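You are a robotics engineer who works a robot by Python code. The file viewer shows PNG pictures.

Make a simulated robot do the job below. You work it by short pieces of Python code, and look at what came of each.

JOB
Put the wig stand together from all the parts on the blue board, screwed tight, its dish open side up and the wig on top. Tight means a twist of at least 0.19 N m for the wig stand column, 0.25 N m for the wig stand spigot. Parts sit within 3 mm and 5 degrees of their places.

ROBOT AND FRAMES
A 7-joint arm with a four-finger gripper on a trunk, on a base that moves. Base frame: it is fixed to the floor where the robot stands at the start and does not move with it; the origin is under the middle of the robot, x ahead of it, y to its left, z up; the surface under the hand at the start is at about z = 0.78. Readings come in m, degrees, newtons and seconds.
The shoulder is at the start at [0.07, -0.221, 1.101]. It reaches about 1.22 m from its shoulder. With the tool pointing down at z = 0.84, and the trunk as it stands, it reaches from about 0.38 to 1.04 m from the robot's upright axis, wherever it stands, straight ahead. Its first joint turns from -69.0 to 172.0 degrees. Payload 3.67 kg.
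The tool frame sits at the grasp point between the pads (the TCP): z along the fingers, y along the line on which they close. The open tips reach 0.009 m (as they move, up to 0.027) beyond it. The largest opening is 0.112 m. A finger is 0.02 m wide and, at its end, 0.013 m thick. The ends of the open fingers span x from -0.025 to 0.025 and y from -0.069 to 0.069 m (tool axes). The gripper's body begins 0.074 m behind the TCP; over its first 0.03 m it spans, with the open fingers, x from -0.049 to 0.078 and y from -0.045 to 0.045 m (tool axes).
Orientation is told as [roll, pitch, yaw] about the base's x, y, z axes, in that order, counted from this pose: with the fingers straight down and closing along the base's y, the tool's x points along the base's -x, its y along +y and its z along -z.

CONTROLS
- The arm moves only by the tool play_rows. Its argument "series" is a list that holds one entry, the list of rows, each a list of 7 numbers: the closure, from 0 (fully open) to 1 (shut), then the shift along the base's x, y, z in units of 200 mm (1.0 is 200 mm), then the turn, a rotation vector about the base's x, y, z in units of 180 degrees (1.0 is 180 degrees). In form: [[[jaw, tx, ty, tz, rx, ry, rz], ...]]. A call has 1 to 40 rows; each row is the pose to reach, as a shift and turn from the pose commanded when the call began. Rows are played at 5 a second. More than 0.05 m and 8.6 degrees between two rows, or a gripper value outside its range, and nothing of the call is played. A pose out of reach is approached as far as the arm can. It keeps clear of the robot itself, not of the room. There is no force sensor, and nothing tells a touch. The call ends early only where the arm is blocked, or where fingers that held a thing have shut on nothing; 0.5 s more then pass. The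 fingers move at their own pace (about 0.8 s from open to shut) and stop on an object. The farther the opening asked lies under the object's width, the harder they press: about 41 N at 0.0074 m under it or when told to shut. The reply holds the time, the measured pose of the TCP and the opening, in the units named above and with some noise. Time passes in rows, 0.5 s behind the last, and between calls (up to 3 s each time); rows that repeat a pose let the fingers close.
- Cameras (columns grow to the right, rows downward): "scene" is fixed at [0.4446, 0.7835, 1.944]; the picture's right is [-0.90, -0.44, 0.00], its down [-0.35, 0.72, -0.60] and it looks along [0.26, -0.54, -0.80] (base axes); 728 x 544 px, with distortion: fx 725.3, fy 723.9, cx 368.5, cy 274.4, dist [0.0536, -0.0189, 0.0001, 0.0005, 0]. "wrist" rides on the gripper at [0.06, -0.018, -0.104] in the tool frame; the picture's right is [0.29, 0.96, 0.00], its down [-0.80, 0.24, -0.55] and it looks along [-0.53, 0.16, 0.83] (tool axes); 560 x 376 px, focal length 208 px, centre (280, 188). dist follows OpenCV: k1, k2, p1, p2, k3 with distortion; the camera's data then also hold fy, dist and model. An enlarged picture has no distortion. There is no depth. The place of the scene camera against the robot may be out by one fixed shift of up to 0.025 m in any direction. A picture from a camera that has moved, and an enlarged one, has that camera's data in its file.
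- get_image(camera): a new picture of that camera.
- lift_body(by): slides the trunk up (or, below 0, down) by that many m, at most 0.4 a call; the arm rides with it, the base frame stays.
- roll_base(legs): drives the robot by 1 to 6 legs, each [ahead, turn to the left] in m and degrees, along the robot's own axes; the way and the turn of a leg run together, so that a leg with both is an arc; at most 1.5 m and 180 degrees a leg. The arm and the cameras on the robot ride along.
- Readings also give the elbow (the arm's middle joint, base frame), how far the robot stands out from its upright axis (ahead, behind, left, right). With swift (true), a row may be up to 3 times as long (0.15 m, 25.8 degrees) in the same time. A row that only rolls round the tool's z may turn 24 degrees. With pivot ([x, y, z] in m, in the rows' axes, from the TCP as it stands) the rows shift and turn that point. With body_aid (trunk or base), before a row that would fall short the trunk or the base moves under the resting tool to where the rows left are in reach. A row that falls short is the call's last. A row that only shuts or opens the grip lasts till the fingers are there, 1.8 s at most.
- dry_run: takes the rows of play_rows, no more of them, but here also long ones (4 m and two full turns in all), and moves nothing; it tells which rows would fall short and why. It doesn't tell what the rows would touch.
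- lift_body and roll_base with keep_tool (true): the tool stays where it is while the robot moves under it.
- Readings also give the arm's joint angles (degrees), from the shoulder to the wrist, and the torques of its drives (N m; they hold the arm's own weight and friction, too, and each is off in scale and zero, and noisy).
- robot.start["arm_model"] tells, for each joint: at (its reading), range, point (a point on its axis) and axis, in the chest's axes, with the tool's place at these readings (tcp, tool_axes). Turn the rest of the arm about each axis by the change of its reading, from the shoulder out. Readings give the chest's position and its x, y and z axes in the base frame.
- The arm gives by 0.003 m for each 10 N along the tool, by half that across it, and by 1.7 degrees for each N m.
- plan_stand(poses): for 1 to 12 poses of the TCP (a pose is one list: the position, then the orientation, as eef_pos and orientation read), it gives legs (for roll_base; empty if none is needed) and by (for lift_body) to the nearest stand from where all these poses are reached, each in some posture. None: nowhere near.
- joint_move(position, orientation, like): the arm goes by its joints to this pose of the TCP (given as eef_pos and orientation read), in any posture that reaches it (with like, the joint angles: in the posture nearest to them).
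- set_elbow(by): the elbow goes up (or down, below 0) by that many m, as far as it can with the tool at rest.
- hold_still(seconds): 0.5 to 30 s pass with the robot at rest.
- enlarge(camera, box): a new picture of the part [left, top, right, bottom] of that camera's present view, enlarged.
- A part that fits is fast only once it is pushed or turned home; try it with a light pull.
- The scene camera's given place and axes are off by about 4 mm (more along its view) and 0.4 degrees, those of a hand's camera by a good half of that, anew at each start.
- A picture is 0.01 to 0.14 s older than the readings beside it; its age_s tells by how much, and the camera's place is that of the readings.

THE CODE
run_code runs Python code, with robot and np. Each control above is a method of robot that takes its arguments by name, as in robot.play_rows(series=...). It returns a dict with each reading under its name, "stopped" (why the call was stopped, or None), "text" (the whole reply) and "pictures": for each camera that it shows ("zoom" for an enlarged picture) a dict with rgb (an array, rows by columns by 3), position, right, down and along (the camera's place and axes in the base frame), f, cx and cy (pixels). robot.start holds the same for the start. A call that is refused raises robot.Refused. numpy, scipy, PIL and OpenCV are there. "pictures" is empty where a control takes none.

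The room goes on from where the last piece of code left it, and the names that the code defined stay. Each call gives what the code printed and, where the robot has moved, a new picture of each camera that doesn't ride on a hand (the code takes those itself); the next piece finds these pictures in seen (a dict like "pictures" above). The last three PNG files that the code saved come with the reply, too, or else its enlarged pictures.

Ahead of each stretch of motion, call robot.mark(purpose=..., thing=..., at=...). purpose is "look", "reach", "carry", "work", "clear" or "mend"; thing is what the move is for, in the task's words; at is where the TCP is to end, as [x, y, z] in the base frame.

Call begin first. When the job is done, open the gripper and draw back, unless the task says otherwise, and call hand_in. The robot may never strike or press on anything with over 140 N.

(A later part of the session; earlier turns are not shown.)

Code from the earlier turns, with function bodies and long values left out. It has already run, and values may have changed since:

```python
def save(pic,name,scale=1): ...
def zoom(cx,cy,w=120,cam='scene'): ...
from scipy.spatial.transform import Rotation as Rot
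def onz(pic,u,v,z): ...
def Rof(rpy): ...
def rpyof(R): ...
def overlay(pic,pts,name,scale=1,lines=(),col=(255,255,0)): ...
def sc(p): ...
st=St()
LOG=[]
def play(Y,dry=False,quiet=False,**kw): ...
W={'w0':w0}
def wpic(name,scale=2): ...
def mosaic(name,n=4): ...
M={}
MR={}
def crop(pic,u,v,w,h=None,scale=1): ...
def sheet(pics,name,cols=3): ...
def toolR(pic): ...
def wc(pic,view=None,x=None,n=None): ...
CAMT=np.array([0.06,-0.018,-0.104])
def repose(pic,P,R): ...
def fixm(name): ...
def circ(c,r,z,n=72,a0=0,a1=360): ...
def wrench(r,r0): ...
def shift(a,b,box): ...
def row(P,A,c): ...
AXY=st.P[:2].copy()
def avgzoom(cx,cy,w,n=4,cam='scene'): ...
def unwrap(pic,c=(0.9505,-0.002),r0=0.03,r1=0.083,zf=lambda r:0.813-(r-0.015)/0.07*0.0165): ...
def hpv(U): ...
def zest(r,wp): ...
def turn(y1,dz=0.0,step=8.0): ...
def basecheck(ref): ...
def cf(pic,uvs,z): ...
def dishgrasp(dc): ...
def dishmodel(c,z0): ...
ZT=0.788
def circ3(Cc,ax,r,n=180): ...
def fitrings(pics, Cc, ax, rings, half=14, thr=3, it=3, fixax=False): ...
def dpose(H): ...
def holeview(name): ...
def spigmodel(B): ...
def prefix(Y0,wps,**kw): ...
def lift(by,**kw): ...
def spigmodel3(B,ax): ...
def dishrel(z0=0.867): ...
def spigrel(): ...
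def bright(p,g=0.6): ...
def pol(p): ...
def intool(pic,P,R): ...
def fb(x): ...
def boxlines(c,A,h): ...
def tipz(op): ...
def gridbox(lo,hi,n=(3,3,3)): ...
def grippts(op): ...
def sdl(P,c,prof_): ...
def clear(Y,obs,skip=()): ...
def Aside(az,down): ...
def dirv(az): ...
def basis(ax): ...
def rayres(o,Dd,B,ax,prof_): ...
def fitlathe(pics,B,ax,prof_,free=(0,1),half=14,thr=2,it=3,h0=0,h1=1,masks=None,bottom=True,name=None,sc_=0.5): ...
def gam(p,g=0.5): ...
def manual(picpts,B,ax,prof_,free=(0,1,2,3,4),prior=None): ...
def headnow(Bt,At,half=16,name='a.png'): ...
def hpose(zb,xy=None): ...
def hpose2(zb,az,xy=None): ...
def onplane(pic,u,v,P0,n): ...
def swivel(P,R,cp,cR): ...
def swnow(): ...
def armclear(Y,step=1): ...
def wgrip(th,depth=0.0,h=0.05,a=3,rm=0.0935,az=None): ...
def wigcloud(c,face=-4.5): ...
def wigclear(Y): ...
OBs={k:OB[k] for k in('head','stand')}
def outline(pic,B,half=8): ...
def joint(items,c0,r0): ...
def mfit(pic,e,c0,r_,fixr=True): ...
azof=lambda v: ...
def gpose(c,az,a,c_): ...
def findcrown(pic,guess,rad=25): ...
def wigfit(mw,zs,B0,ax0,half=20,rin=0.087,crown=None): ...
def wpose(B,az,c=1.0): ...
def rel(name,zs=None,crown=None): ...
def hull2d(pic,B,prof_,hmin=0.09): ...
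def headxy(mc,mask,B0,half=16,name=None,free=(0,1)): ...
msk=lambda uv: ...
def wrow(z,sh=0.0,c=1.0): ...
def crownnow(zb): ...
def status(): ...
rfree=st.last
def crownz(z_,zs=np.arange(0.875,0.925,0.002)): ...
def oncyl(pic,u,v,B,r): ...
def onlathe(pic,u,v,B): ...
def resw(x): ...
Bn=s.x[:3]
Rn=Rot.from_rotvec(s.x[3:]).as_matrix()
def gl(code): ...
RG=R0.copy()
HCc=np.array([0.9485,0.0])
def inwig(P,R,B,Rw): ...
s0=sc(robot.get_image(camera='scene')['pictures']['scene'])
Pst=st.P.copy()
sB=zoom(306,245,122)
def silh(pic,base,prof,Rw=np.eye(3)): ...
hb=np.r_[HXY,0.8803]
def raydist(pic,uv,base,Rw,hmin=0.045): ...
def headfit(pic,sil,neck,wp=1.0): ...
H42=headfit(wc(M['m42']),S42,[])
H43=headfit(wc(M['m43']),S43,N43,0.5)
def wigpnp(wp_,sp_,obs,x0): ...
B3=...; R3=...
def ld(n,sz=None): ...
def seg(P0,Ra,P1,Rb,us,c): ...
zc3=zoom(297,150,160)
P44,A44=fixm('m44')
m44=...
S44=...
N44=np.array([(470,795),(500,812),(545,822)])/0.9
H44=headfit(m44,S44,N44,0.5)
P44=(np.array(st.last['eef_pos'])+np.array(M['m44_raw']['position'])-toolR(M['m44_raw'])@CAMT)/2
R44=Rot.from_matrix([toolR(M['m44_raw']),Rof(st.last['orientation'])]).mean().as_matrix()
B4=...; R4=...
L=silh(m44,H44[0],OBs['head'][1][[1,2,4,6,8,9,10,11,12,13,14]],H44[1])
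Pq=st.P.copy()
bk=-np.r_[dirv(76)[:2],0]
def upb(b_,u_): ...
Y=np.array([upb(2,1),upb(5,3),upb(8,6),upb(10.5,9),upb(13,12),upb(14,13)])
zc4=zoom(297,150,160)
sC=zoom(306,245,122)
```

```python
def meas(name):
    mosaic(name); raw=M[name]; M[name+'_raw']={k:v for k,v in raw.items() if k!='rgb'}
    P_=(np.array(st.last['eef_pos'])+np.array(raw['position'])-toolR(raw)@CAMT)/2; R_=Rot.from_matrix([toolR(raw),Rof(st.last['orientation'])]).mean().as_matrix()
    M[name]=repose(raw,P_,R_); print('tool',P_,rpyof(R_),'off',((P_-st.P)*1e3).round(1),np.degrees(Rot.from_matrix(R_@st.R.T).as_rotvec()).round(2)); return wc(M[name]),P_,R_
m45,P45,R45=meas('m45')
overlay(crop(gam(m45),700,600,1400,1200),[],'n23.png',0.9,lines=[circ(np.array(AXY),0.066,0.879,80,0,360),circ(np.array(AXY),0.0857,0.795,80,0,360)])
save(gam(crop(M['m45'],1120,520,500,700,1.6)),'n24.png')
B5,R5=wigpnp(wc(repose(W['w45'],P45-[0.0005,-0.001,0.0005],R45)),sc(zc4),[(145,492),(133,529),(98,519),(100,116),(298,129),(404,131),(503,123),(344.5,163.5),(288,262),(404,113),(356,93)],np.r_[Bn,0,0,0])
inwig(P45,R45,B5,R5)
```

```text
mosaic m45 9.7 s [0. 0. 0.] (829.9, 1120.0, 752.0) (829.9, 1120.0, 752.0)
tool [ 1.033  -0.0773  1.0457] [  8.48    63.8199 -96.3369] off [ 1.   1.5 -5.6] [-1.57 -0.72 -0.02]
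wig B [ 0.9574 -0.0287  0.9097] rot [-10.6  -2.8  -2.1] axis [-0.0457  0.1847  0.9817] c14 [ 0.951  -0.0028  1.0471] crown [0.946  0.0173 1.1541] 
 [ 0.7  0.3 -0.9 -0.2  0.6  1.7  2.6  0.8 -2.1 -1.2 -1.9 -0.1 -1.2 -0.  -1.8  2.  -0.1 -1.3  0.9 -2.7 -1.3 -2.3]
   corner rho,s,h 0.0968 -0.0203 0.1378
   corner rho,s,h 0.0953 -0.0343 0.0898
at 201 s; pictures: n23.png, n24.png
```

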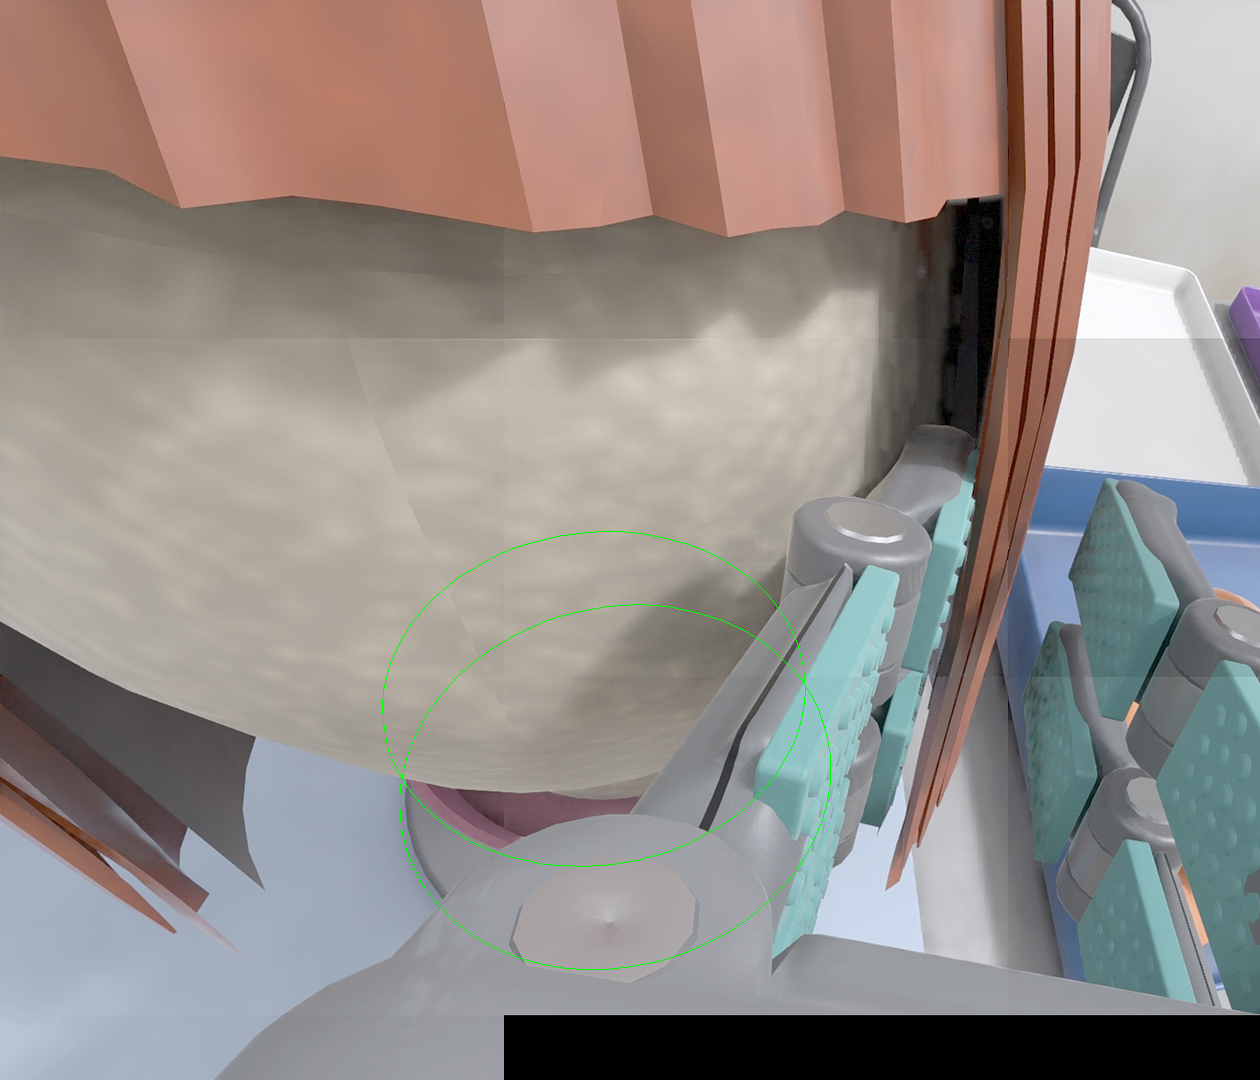

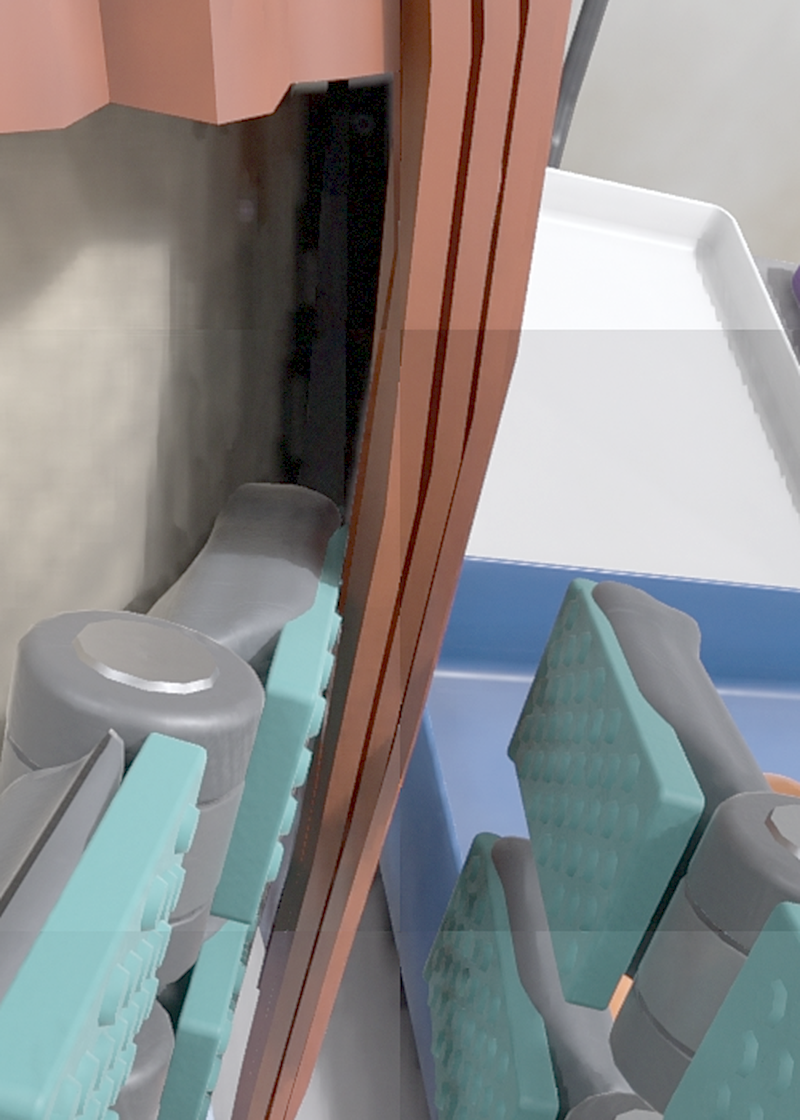

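```python
S45=np.array([(1,622),(60,657),(125,688),(254,736),(330,760),(405,778),(480,790),(550,792),(610,785),(655,774),(957,215),(953,280),(945,360),(940,415)])/0.9
N45=np.array([(565,796),(600,800),(635,798)])/0.9
H45=headfit(m45,S45,N45,0.15)
tip=P45+R45@[0.015,-0.0105,0.02]; Hb,Hr=H45
print('head c.138 in wig frame',R5.T@(Hb+0.138*Hr[:,2]-B5),'head axis in wig frame',R5.T@Hr[:,2],'tip in head',Hr.T@(tip-Hb),'tip in wig',R5.T@(tip-B5))
for B_,R_ in ((Bn,Rn),(B3,R3),(B4,R4),(B5,R5)):
    for r_ in (0.087,0.098):
        Q=circ(np.zeros(2),r_,0,200,-28,218)@R_.T+B_; rr=np.hypot(*(Q[:,:2]-HCc).T); i=rr.argmin(); print(r_,'hem nearest r %.4f z %.4f az %.0f'%(rr[i],Q[i,2],np.degrees(np.arctan2(Q[i,1],Q[i,0]-HCc[0]))),end=' | ')
    print()
```

```text
head d mm [ 2.5  2.5 -3.4] rot [ 1.65 -1.31] [ 0.2  0.1 -0.1 -0.4 -0.  -0.4 -0.2  0.2  0.4  0.5  0.7 -0.1 -0.7 -0.3  0.  -0.2  0.   0.4  0.4 -0.5]
head c.138 in wig frame [-0.0041  0.0056  0.1083] head axis in wig frame [ 0.0304 -0.212   0.9768] tip in head [ 0.0806 -0.0468  0.1724] tip in wig [ 0.0789 -0.0445  0.1301]
0.087 hem nearest r 0.0523 z 0.8839 az 88 | 0.098 hem nearest r 0.0630 z 0.8811 az 88 | 
0.087 hem nearest r 0.0577 z 0.8879 az 77 | 0.098 hem nearest r 0.0686 z 0.8863 az 77 | 
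0.087 hem nearest r 0.0595 z 0.8825 az 86 | 0.098 hem nearest r 0.0702 z 0.8799 az 86 | 
0.087 hem nearest r 0.0554 z 0.8932 az 107 | 0.098 hem nearest r 0.0662 z 0.8911 az 107 | 
at 201 s; pictures: none, as the robot has not moved
```

```python
pq=None
for i,l in enumerate(LOG):
    q=np.array(l[3]['joint angles']); 
    print(i,l[3]['clock'],round(l[3]['opening'],3),np.round(l[1]).astype(int),'dq',None if pq is None else np.round(q-pq).astype(int),l[3]['joint torques']); pq=q
```

```text
0 2.0 0.112 [0 0 0] dq None [33.22, 8.85, 2.87, -14.54, -0.02, 0.01, 0.14]
1 4.2 0.112 [ 0  0 35] dq [0 0 0 0 0 0 0] [32.67, 8.68, 2.64, -14.45, -0.03, 0.15, 0.17]
2 9.1 0.081 [  0   0 198] dq [ -35   27   20   -8  -50   -9 -142] [46.6, -3.96, 14.19, -8.27, -0.2, 0.16, 0.19]
3 11.3 0.062 [  0 -16 243] dq [-18  -6   4 -14  -1 -11 -48] [53.65, -0.71, 14.71, -5.76, 0.1, -0.37, 0.14]
4 13.9 0.034 [  0 -16 243] dq [-4  0 -2  1 -3  5  2] [52.52, 0.18, 13.67, -5.29, -0.13, -0.37, 0.27]
5 18.8 0.034 [  0 -16 205] dq [ 16  29  -6 -12   6 -18  -3] [46.53, -16.68, 15.1, -7.31, -0.01, -0.45, 0.17]
6 20.6 0.034 [  0 -16 205] dq [-8 -1  0 -1 -1  8 -1] [47.46, -11.19, 14.53, -6.57, 0.03, -0.42, 0.21]
7 22.4 0.034 [  0 -16 205] dq [-4  0  0 -1  0  3 -1] [45.79, -7.79, 12.8, -6.47, 0.1, -0.88, 0.14]
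8 23.2 0.034 [  0 -16 205] dq [0 0 0 0 0 0 0] [46.9, -6.46, 12.18, -7.06, -0.05, -1.38, 0.1]
9 23.8 0.034 [  0 -16 205] dq [0 0 0 0 0 0 0] [42.68, -7.95, 10.88, -6.08, -0.21, -0.61, 0.16]
10 32.0 0.034 [   0  -16 -110] dq [  7 -44 -68   6  73  26 279] [52.55, -5.71, -7.66, -10.62, -0.11, -0.33, 0.22]
11 36.1 0.058 [  0   0 160] dq [   4   44   52    7  -75   -2 -228] [43.8, -15.74, 12.1, -7.44, -0.08, 0.14, 0.25]
12 41.5 0.032 [   0    0 -135] dq [  0 -38 -48   0  88  15 239] [48.73, -7.95, -4.3, -10.34, 0.23, -0.2, 0.07]
13 50.3 0.032 [   0    0 -165] dq [-2 -4 -4  0  9 -2 24] [49.11, -7.58, -7.19, -8.97, -0.23, -0.49, 0.13]
14 58.6 0.032 [ 0  0 20] dq [   6   27   32    0  -70    0 -138] [42.08, -14.21, 4.77, -8.01, -0.04, 0.13, 0.25]
15 61.5 0.032 [  0   0 -70] dq [ -1 -13 -16   0  33   5  68] [42.88, -12.41, 2.46, -8.9, 0.59, 0.34, 0.19]
16 64.4 0.032 [   0    0 -160] dq [ -4 -12 -14   0  33  -4  67] [47.41, -6.12, -7.29, -9.74, 0.06, 0.73, 0.21]
17 70.1 0.032 [ 0  0 10] dq [   6   24   28    0  -63    0 -128] [42.61, -12.47, 4.24, -7.6, 0.57, 0.05, 0.83]
18 70.8 0.055 [ 0  0 11] dq [ 0  0  0  0  0 -1  0] [46.11, -14.87, 5.29, -10.67, -0.08, -0.07, 0.22]
19 76.3 0.029 [-18   0 190] dq [ -19   10   47  -13  -21  -14 -166] [51.78, -5.64, 14.39, -6.23, 0.15, 0.45, 0.19]
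20 78.4 0.009 [-18   0 190] dq [-5 -3  0 -3  1  4 -2] [51.43, -3.22, 13.73, -5.7, 0.19, 0.31, 0.13]
21 79.5 0.008 [-18   0 190] dq [ 5  1 -1  2  0 -3  2] [51.73, -5.73, 14.81, -7.3, 0.32, 0.35, 0.13]
22 82.7 0.008 [-20   0 190] dq [ 12  29  -3  14  -9  -9 -10] [35.18, -18.5, 17.58, -3.57, 0.38, 0.34, 0.18]
23 84.1 0.008 [-20   0 190] dq [-1  0  0  0  1  1 -1] [35.63, -16.97, 17.52, -3.43, 0.33, 0.39, 0.26]
24 85.4 0.008 [-20   0 190] dq [-1  0  0  0  0  1  0] [35.96, -16.59, 17.09, -2.99, 0.36, 0.3, 0.19]
25 86.2 0.032 [-20   0 190] dq [0 0 0 0 0 0 0] [34.7, -16.17, 17.16, -3.73, 0.45, 0.31, 0.18]
26 92.3 0.074 [  0   0 180] dq [ -7  -6 -13  57 -63   0  93] [25.86, -8.37, 10.01, 6.69, -0.23, 0.13, 0.23]
27 95.3 0.047 [  0   0 180] dq [-11  -4   1  -6  -9   4   5] [28.17, -2.35, 9.17, 7.75, -0.13, -0.02, 0.25]
28 98.8 0.047 [  0   0 205] dq [ 10  -4   7 -52  57  -1 -95] [44.16, -10.68, 14.78, -4.82, 0.0, 0.12, 0.18]
29 100.7 0.047 [  0   0 205] dq [-1 -1  0 -1  0  1  0] [45.14, -9.44, 15.2, -5.71, -0.09, 0.33, 0.22]
30 101.4 0.047 [  0   0 205] dq [0 0 0 0 0 0 0] [43.55, -8.11, 14.5, -5.27, -0.11, 0.09, 0.17]
31 105.8 0.047 [   0    0 -160] dq [  8 -37 -56   0  91  21 311] [50.61, -7.73, -2.93, -9.57, 0.08, 0.23, 0.16]
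32 114.8 0.047 [   0    0 -160] dq [ 0  0  0  0  0  0 -1] [49.95, -7.99, -3.04, -9.71, 0.11, 0.38, 0.2]
33 123.6 0.046 [   0    0 -160] dq [ 0  0 -1  0  2  0 -1] [51.74, -8.22, -2.28, -10.82, 0.25, 0.09, 0.25]
34 132.1 0.046 [  0   0 -75] dq [  2  11  14   0 -34   1 -62] [46.14, -9.97, 2.46, -9.15, 0.2, 0.62, 0.14]
35 133.7 0.046 [   0    0 -115] dq [-1 -5 -6  0 16  0 29] [47.87, -9.57, -0.71, -10.43, 0.14, 0.49, 0.21]
36 135.0 0.046 [   0    0 -140] dq [-1 -3 -4  0  9  0 18] [48.04, -8.19, -3.19, -10.37, 0.01, 0.57, 0.52]
37 136.4 0.045 [   0    0 -148] dq [ 0 -1 -1  0  3  0  5] [46.63, -7.6, -2.62, -7.69, 0.57, -0.05, 0.86]
38 137.4 0.062 [   0    0 -147] dq [0 0 0 0 0 0 0] [50.67, -7.99, -3.62, -10.62, -0.09, -0.01, 0.2]
39 144.1 0.112 [  0  77 -98] dq [-95  47 144  13 -12   7 -98] [24.51, 34.71, 15.76, 8.06, 0.48, -0.98, 0.2]
40 146.7 0.112 [  0  77 -98] dq [10 -7 -7 -4 -3  5  3] [30.43, 27.09, 15.43, 8.74, 0.37, -1.01, 0.2]
41 148.6 0.101 [  0  77 -98] dq [0 0 0 0 0 0 0] [33.7, 28.11, 18.61, 10.14, 0.61, -1.62, 0.21]
42 150.3 0.09 [  0  80 -98] dq [-2  0  4 -1  0 -3  0] [34.35, 28.53, 19.1, 11.47, 0.9, -1.8, 0.24]
43 152.3 0.09 [  0  94 -98] dq [ -2   0   3   0  18 -11 -15] [33.86, 30.84, 19.51, 11.24, 0.92, -2.43, 0.17]
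44 156.4 0.09 [  0  95 -98] dq [  9  12  -6 -12   0 -18  12] [32.76, 38.68, 20.82, 5.51, 1.81, -1.94, 0.18]
45 159.2 0.09 [   0   96 -135] dq [ -7   4   0  19  72  15 -68] [29.94, 38.57, 21.0, 6.43, -0.69, -2.88, 0.16]
46 160.8 0.09 [   0   96 -135] dq [ 0 -2 -1 -2 -2 -1  1] [29.83, 37.96, 20.51, 6.24, -0.56, -2.98, 0.11]
47 162.3 0.09 [   0   96 -135] dq [ 0 -2 -2 -3 -3 -2  2] [30.37, 38.38, 19.9, 6.84, -0.61, -2.89, 0.12]
48 163.1 0.09 [   0   96 -135] dq [0 0 0 0 0 0 0] [24.75, 34.58, 14.65, 5.65, -0.56, -1.35, 0.18]
49 165.1 0.112 [   0   94 -135] dq [-6  8 -1  8  3 -6 -2] [23.62, 41.46, 14.18, 4.63, -0.43, -1.77, 0.22]
50 169.9 0.036 [  0  87 -27] dq [ 47 -45 -47 -51 -92 -52  68] [50.23, 7.82, 10.89, -1.35, 1.19, -1.05, 0.16]
51 172.6 0.015 [  0  87 -36] dq [-1  6  1 13  4 15 -1] [46.58, 8.74, 12.91, 0.92, 1.13, -1.1, 0.15]
52 173.2 0.011 [  0  87 -36] dq [0 0 0 0 0 0 0] [47.58, 9.05, 13.42, 0.81, 1.47, -1.19, 0.24]
53 175.5 0.021 [  0  65 -36] dq [ 15   7  -8  18 -14  19  12] [46.24, 3.88, 15.24, 0.0, 1.06, -0.76, 0.21]
54 176.6 0.017 [  0  65 -36] dq [1 1 0 1 0 0 0] [46.85, 3.3, 16.04, -0.13, 1.21, -0.72, 0.14]
55 177.3 0.007 [  0  65 -36] dq [0 0 0 0 0 0 0] [45.83, 3.85, 15.45, 0.63, 1.15, -0.72, 0.37]
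56 178.6 0.007 [  0  65 -36] dq [ 2  1  0  2 -1  0  2] [47.49, 3.31, 16.85, -0.02, 1.66, -0.9, 0.39]
57 181.9 0.007 [  6  65 -62] dq [30 18 -1 19 -4 20 36] [39.23, -12.35, 20.63, -3.18, 1.38, 0.5, 0.33]
58 187.3 0.007 [  6  65 -98] dq [-12 -16   4 -31   8   0  -5] [52.75, -5.38, 18.82, -4.29, 1.28, 0.23, 0.34]
59 189.2 0.007 [  6  65 -98] dq [-8  0  4 -1  0  2 -6] [52.69, -0.58, 18.58, -2.49, 1.29, 0.01, 0.41]
60 190.7 0.007 [  6  65 -98] dq [-6 -2  1 -4  3  0 -6] [53.07, 1.3, 17.94, -3.17, 1.21, 0.12, 0.23]
61 191.5 0.007 [  6  65 -98] dq [-1  0  0 -1  0  0 -1] [54.24, 2.46, 17.58, -2.66, 1.22, 0.23, 0.3]
62 192.2 0.007 [  6  65 -98] dq [-1  0  0  0  0  0 -1] [53.93, 2.43, 17.85, -2.66, 1.21, 0.17, 0.28]
63 192.8 0.007 [  6  65 -98] dq [0 0 0 0 0 0 0] [53.84, 2.71, 17.88, -2.83, 1.22, 0.16, 0.32]
64 193.6 0.007 [  6  65 -98] dq [-1  0  1  0 -1  0  0] [53.72, 2.37, 17.51, -2.94, 1.29, 0.09, 0.29]
65 194.4 0.007 [  6  65 -98] dq [0 0 0 0 0 0 0] [49.59, 2.83, 14.77, -2.59, 0.68, -0.05, 0.14]
66 195.2 0.013 [  6  65 -98] dq [ 0  0  0  0  0  0 -1] [51.33, 2.94, 16.34, -1.91, 1.04, -0.03, 0.25]
67 197.5 0.02 [  6  65 -98] dq [-4 -1  2 -5  6 -4 -4] [47.47, 6.18, 11.61, -3.2, -0.34, 0.11, -0.08]
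68 199.5 0.021 [  6  65 -98] dq [ 5  0 -4  5 -4  5  3] [59.17, 4.4, 20.2, -4.29, 1.89, 0.06, 0.46]
69 201.0 0.021 [  6  65 -98] dq [ 2  1 -1  1  0  0  1] [59.62, 4.25, 20.83, -5.36, 2.26, 0.15, 0.56]
at 201 s; pictures: none, as the robot has not moved
```

```python
tyn=R45[:,1]
Y=np.array([row(st.P-0.0045*tyn,st.rpy,st.c),row(st.P-0.0065*tyn,st.rpy,1.0),row(st.P-0.0065*tyn,st.rpy,1.0)])
robot.mark(purpose='mend',thing='wig',at=[float(a) for a in Y[-1,:3]])
try: r=play(Y)
except RuntimeError as e: print(e)
print(wrench(st.last,rfree))
zc5=zoom(297,150,160); sC=zoom(306,245,122); print('stand',shift(sB,sC,(120,290,200,400))[0],shift(sB,sC,(560,290,650,420))[0])
sheet([zc4,zc5,sB,sC],'n25.png',2); wpic('w46')
m46,P46,R46=meas('m46')
overlay(crop(gam(m46),700,600,1400,1200),[],'n26.png',0.9,lines=[circ(np.array(AXY),0.066,0.879,80,0,360),circ(np.array(AXY),0.0857,0.795,80,0,360)])
```

```text
t 201.7 pos [1.0268, -0.0764, 1.0499] ori [8.6, 64.2, -96.3] open 0.0077 stop None
  q [86.6, 45.7, 69.9, 64.9, -7.0, -40.4, 82.3] tau [52.07, 3.41, 17.58, -3.29, 1.18, -0.23, 0.35] elbow [0.5663, -0.4629, 1.3134] chest [0.0003, 0.0001, 1.352]
(array([ 2.1,  1.6, -0.3]), array([-1.77,  0.7 , -0.3 , -0.46, -0.04, -0.39,  0.03]))
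stand [0.0472 0.0096] [0.0842 0.2657]
mosaic m46 8.6 s [0. 0. 0.] (829.9, 1120.0, 752.0) (829.9, 1120.0, 752.0)
tool [ 1.0278 -0.0766  1.0496] [  8.5442  64.1222 -96.3962] off [ 2.1  0.7 -1.3] [-1.27 -0.78 -0.14]
at 202 s; pictures: scene, n25.png, w46.png, n26.png
```

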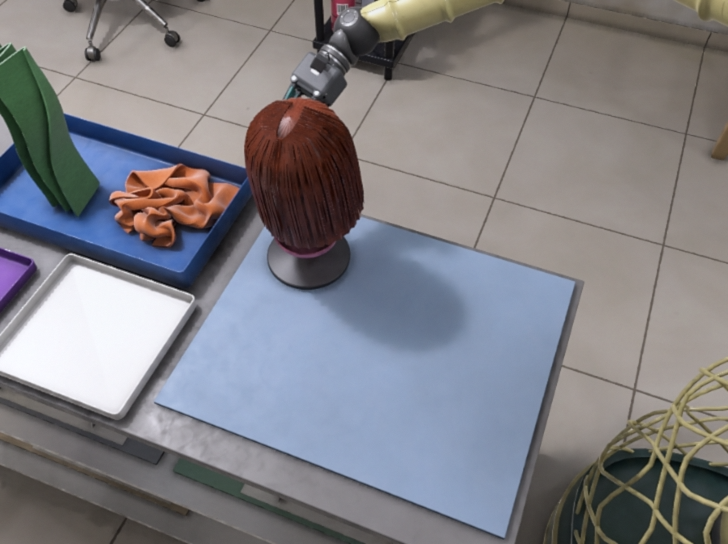

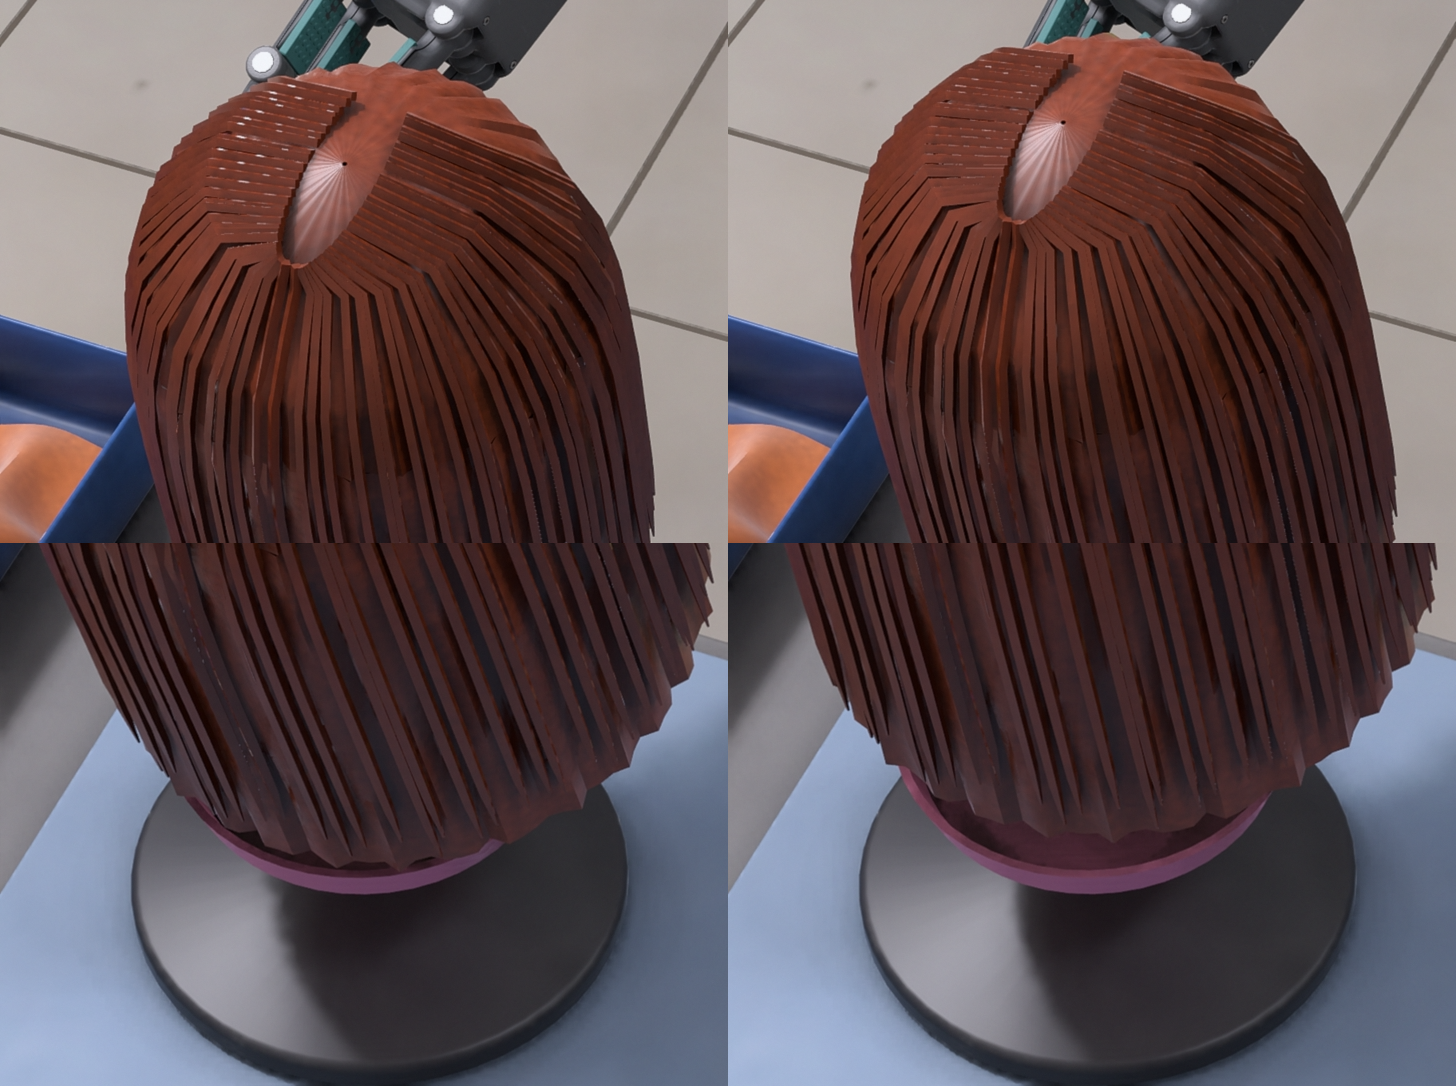

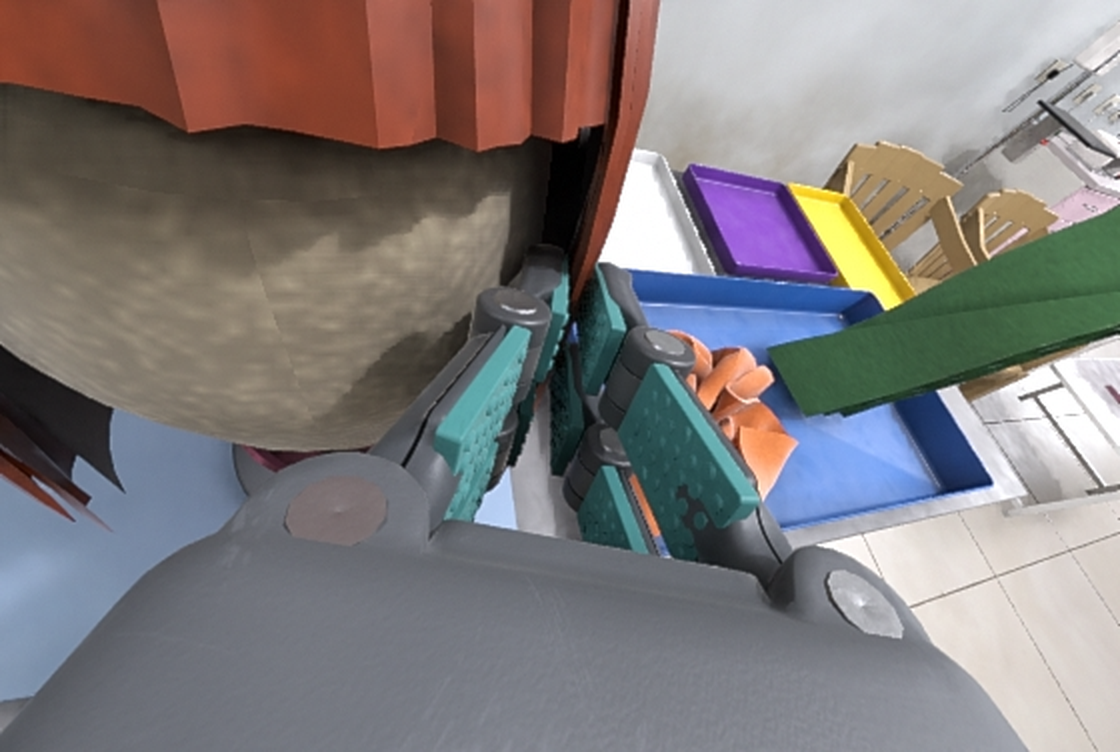

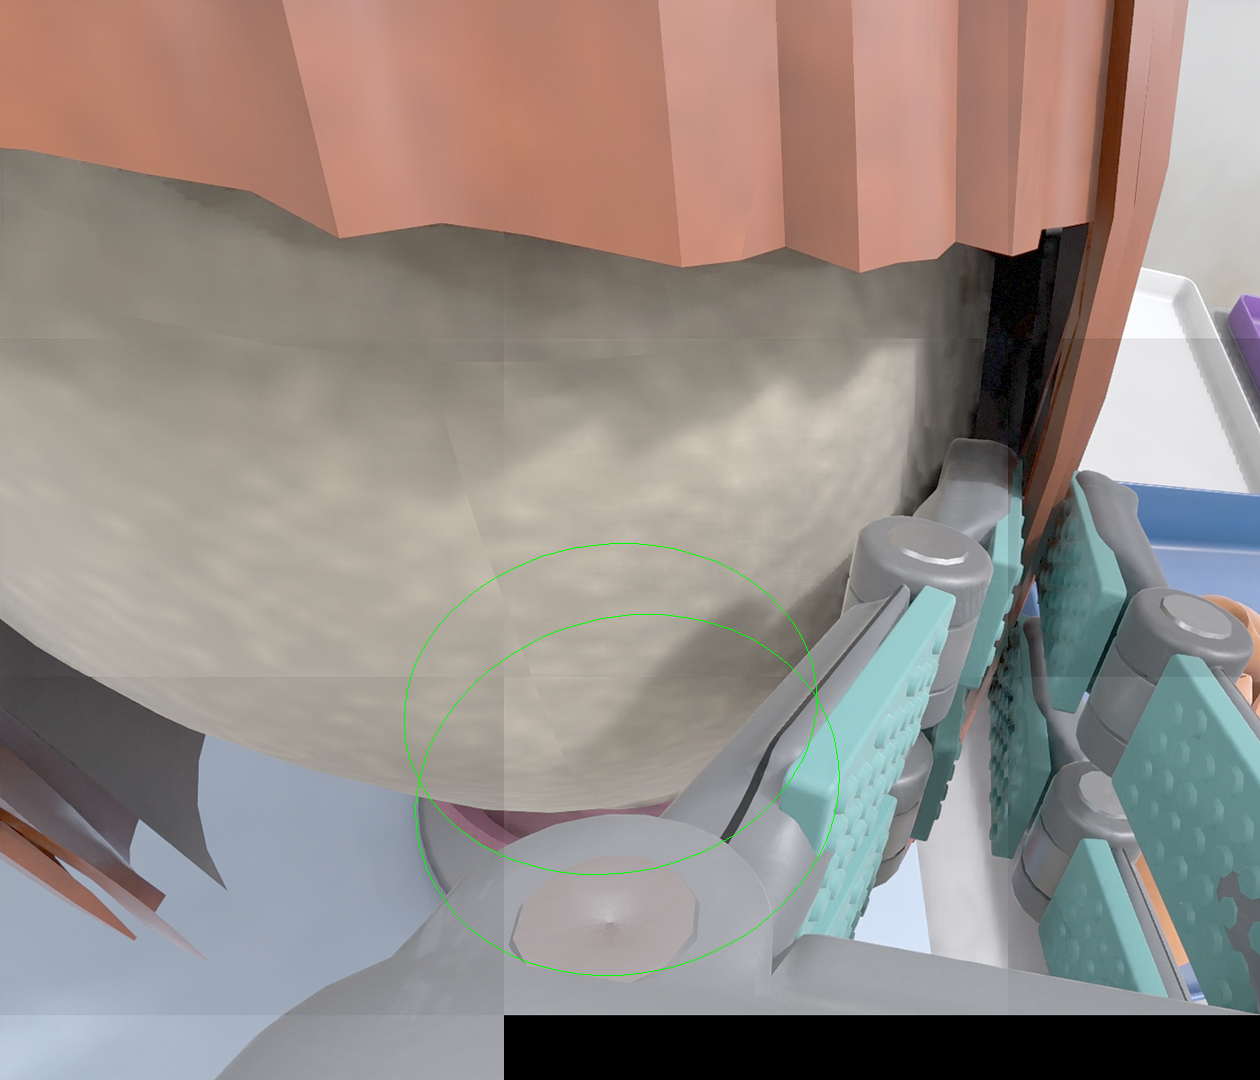

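```python
S46=np.array([(1,619),(70,668),(140,707),(205,735),(310,772),(420,798),(520,811),(600,809),(680,798),(995,255),(990,300),(983,370),(975,425)])/0.9
H46=headfit(m46,S46,[],1.0)
B6,R6=wigpnp(wc(repose(W['w46'],P46-[0.0005,-0.001,0.0005],R46)),sc(zc5),[np.array(a)/1.8 for a in [(227,891),(208,961),(135,940),(339,238),(682,267),(860,273),(1012,256)]]+[(335,122.5),(278,218),(396,72),(345,54)],np.r_[Bn,0,0,0])
inwig(P46,R46,B6,R6); Hb,Hr=H46
print('head c.138 in wig frame',R6.T@(Hb+0.138*Hr[:,2]-B6)); yw=R6.T@R46[:,1]; print(np.degrees(np.arctan2(yw[1],yw[0])),np.degrees(np.arcsin(yw[2])))
zz=zoom(285,170,180,'wrist'); zz2=zoom(282,150,96,'wrist'); zz3=zoom(272,205,96,'wrist'); sheet([gam(zz),gam(zz2),gam(zz3)],'n27.png',2)
save(gam(crop(M['m37'],1120,660,500,600,1.6)),'n28.png'); save(gam(crop(M['m46'],1120,660,500,600,1.6)),'n29.png')
```

```text
head d mm [ 0.1 -0.  -0.1] rot [2.05 0.07] [-0.   0.1  0.1 -0.1 -0.1 -0.4 -0.5 -0.2  1.4  0.4 -0.2 -0.4 -0.2  0.1 -0.  -0.1]
wig B [ 0.9495 -0.0282  0.92  ] rot [-9.   0.6 -0.9] axis [0.0118 0.1566 0.9876] c14 [ 0.9511 -0.0063  1.0583] crown [0.9524 0.0108 1.1659] 
 [ 0.9 -0.7 -1.5 -0.9  0.9  1.7  0.7  0.6 -0.9 -0.9 -1.3 -0.1  0.7  0.4 -1.7  1.4  1.5  0.  -0.1 -2.1 -0.9 -0.8]
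   corner rho,s,h 0.0901 -0.0189 0.1377
   corner rho,s,h 0.0912 -0.0333 0.0899
head c.138 in wig frame [-0.0012  0.006   0.1002]
-13.697830442369524 2.14138173442395
at 202 s; pictures: n27.png, n28.png, n29.png
```

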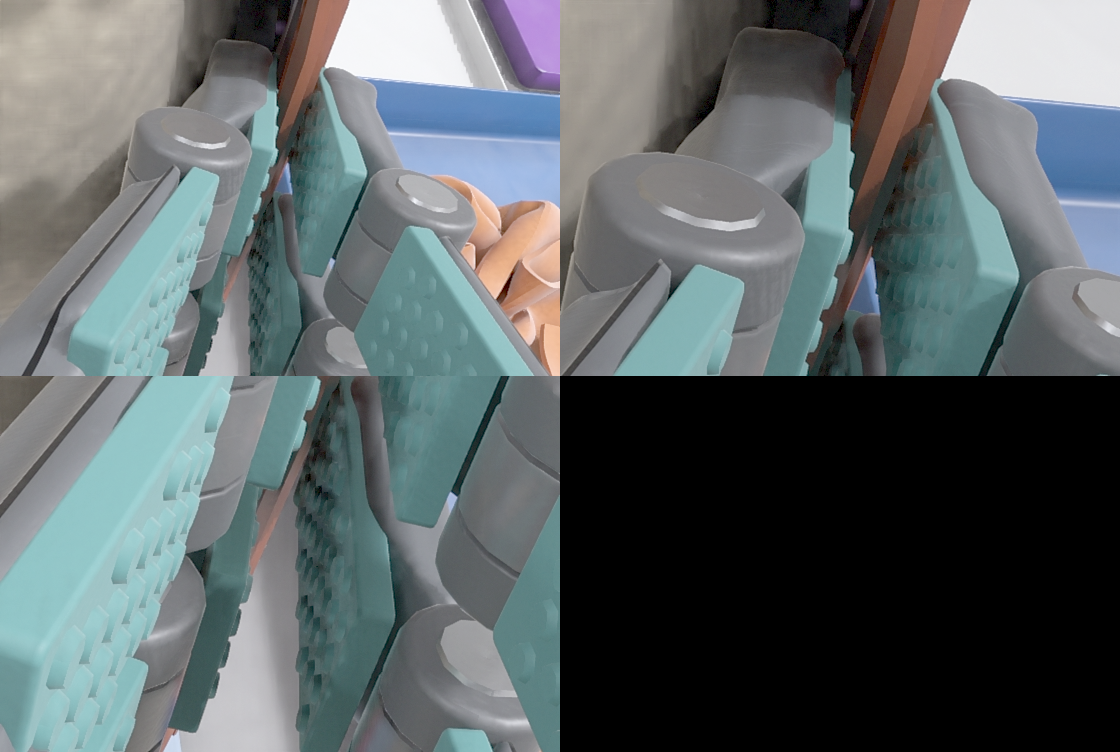

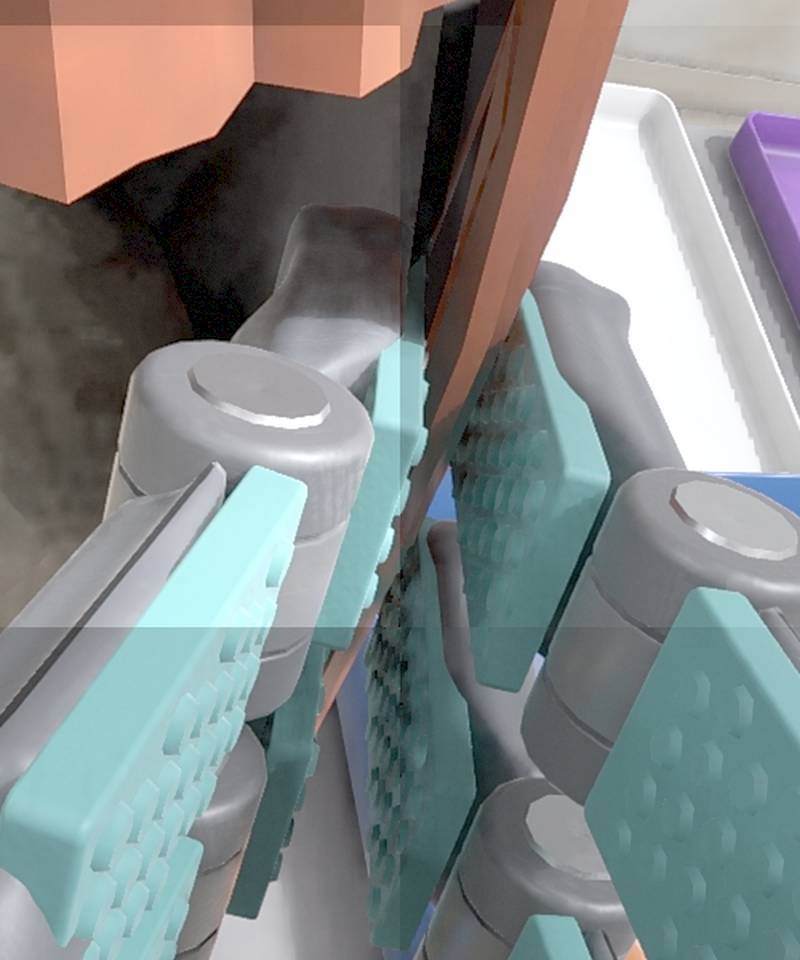

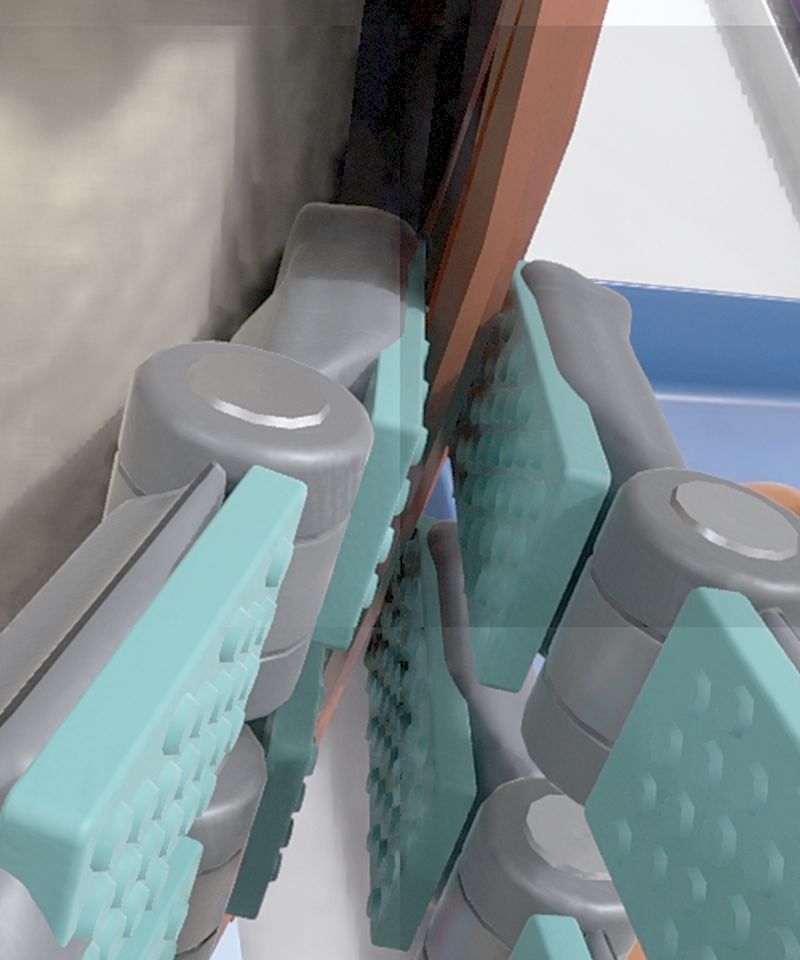

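```python
for i in range(50,57): print(i,LOG[i][0],LOG[i][1],round(0.112*(1-LOG[i][2]),4),LOG[i][3]['opening'],LOG[i][3]['eef_pos'],LOG[i][3]['orientation'])
for k in ('m29','m30','m31','m33','m36','m37'): print(k,MR[k][0],MR[k][1],MR[k][2]['opening'],MR[k][2]['clock'])
sheet([gam(crop(M[k],1120,660,700,800,1.0)) for k in ('m30','m31')],'n30.png',2)
save(gam(crop(M['m31'],1120,660,500,600,1.6)),'n31.png')
save(gam(M['m31']),'n32.png',0.65)
for uv in [(233,602),(757,806),(862,422),(548,326),(875,422)]: print(onz(s0,uv[0]/1.5,uv[1]/1.5,ZT))
```

```text
50 [0.7347 0.2665 0.844 ] [  0.  87. -27.] 0.036 0.0364 [0.734, 0.2693, 0.8449] [1.9, 87.1, -25.2]
51 [0.6938 0.2822 0.8374] [  0.  87. -36.] 0.015 0.0153 [0.6934, 0.2829, 0.8371] [1.7, 87.2, -34.1]
52 [0.6938 0.2822 0.8374] [  0.  87. -36.] 0.0 0.0109 [0.6915, 0.284, 0.8374] [3.5, 87.3, -32.2]
53 [0.6993 0.2782 0.9005] [  0.  65. -36.] 0.021 0.0208 [0.6992, 0.2783, 0.9028] [-0.5, 65.1, -36.2]
54 [0.6993 0.2782 0.9125] [  0.  65. -36.] 0.017 0.0166 [0.6971, 0.2799, 0.9145] [0.5, 65.0, -35.3]
55 [0.6993 0.2782 0.9125] [  0.  65. -36.] 0.0 0.0072 [0.697, 0.2801, 0.9148] [1.4, 65.1, -34.5]
56 [0.6993 0.2782 0.9325] [  0.  65. -36.] 0.0 0.0072 [0.6987, 0.2797, 0.9339] [0.1, 64.8, -35.8]
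m29 [0.7347 0.2665 0.844 ] [  0.  87. -27.] 0.0364 169.9
m30 [0.6938 0.2822 0.8374] [  0.  87. -36.] 0.0153 172.6
m31 [0.6938 0.2822 0.8374] [  0.  87. -36.] 0.0109 173.2
m33 [0.6993 0.2782 0.9325] [  0.  65. -36.] 0.0072 178.6
m36 [ 1.0272 -0.0649  1.22  ] [  6.3568  65.2816 -98.2311] 0.0072 187.3
m37 [ 1.0255 -0.0619  1.137 ] [  6.3568  65.2816 -98.2311] 0.0072 189.2
[1.038  0.4033 0.788 ]
[0.4025 0.355  0.788 ]
[ 0.4453 -0.1801  0.788 ]
[ 0.894  -0.1479  0.788 ]
[ 0.4299 -0.1877  0.788 ]
at 202 s; pictures: n30.png, n31.png, n32.png
```

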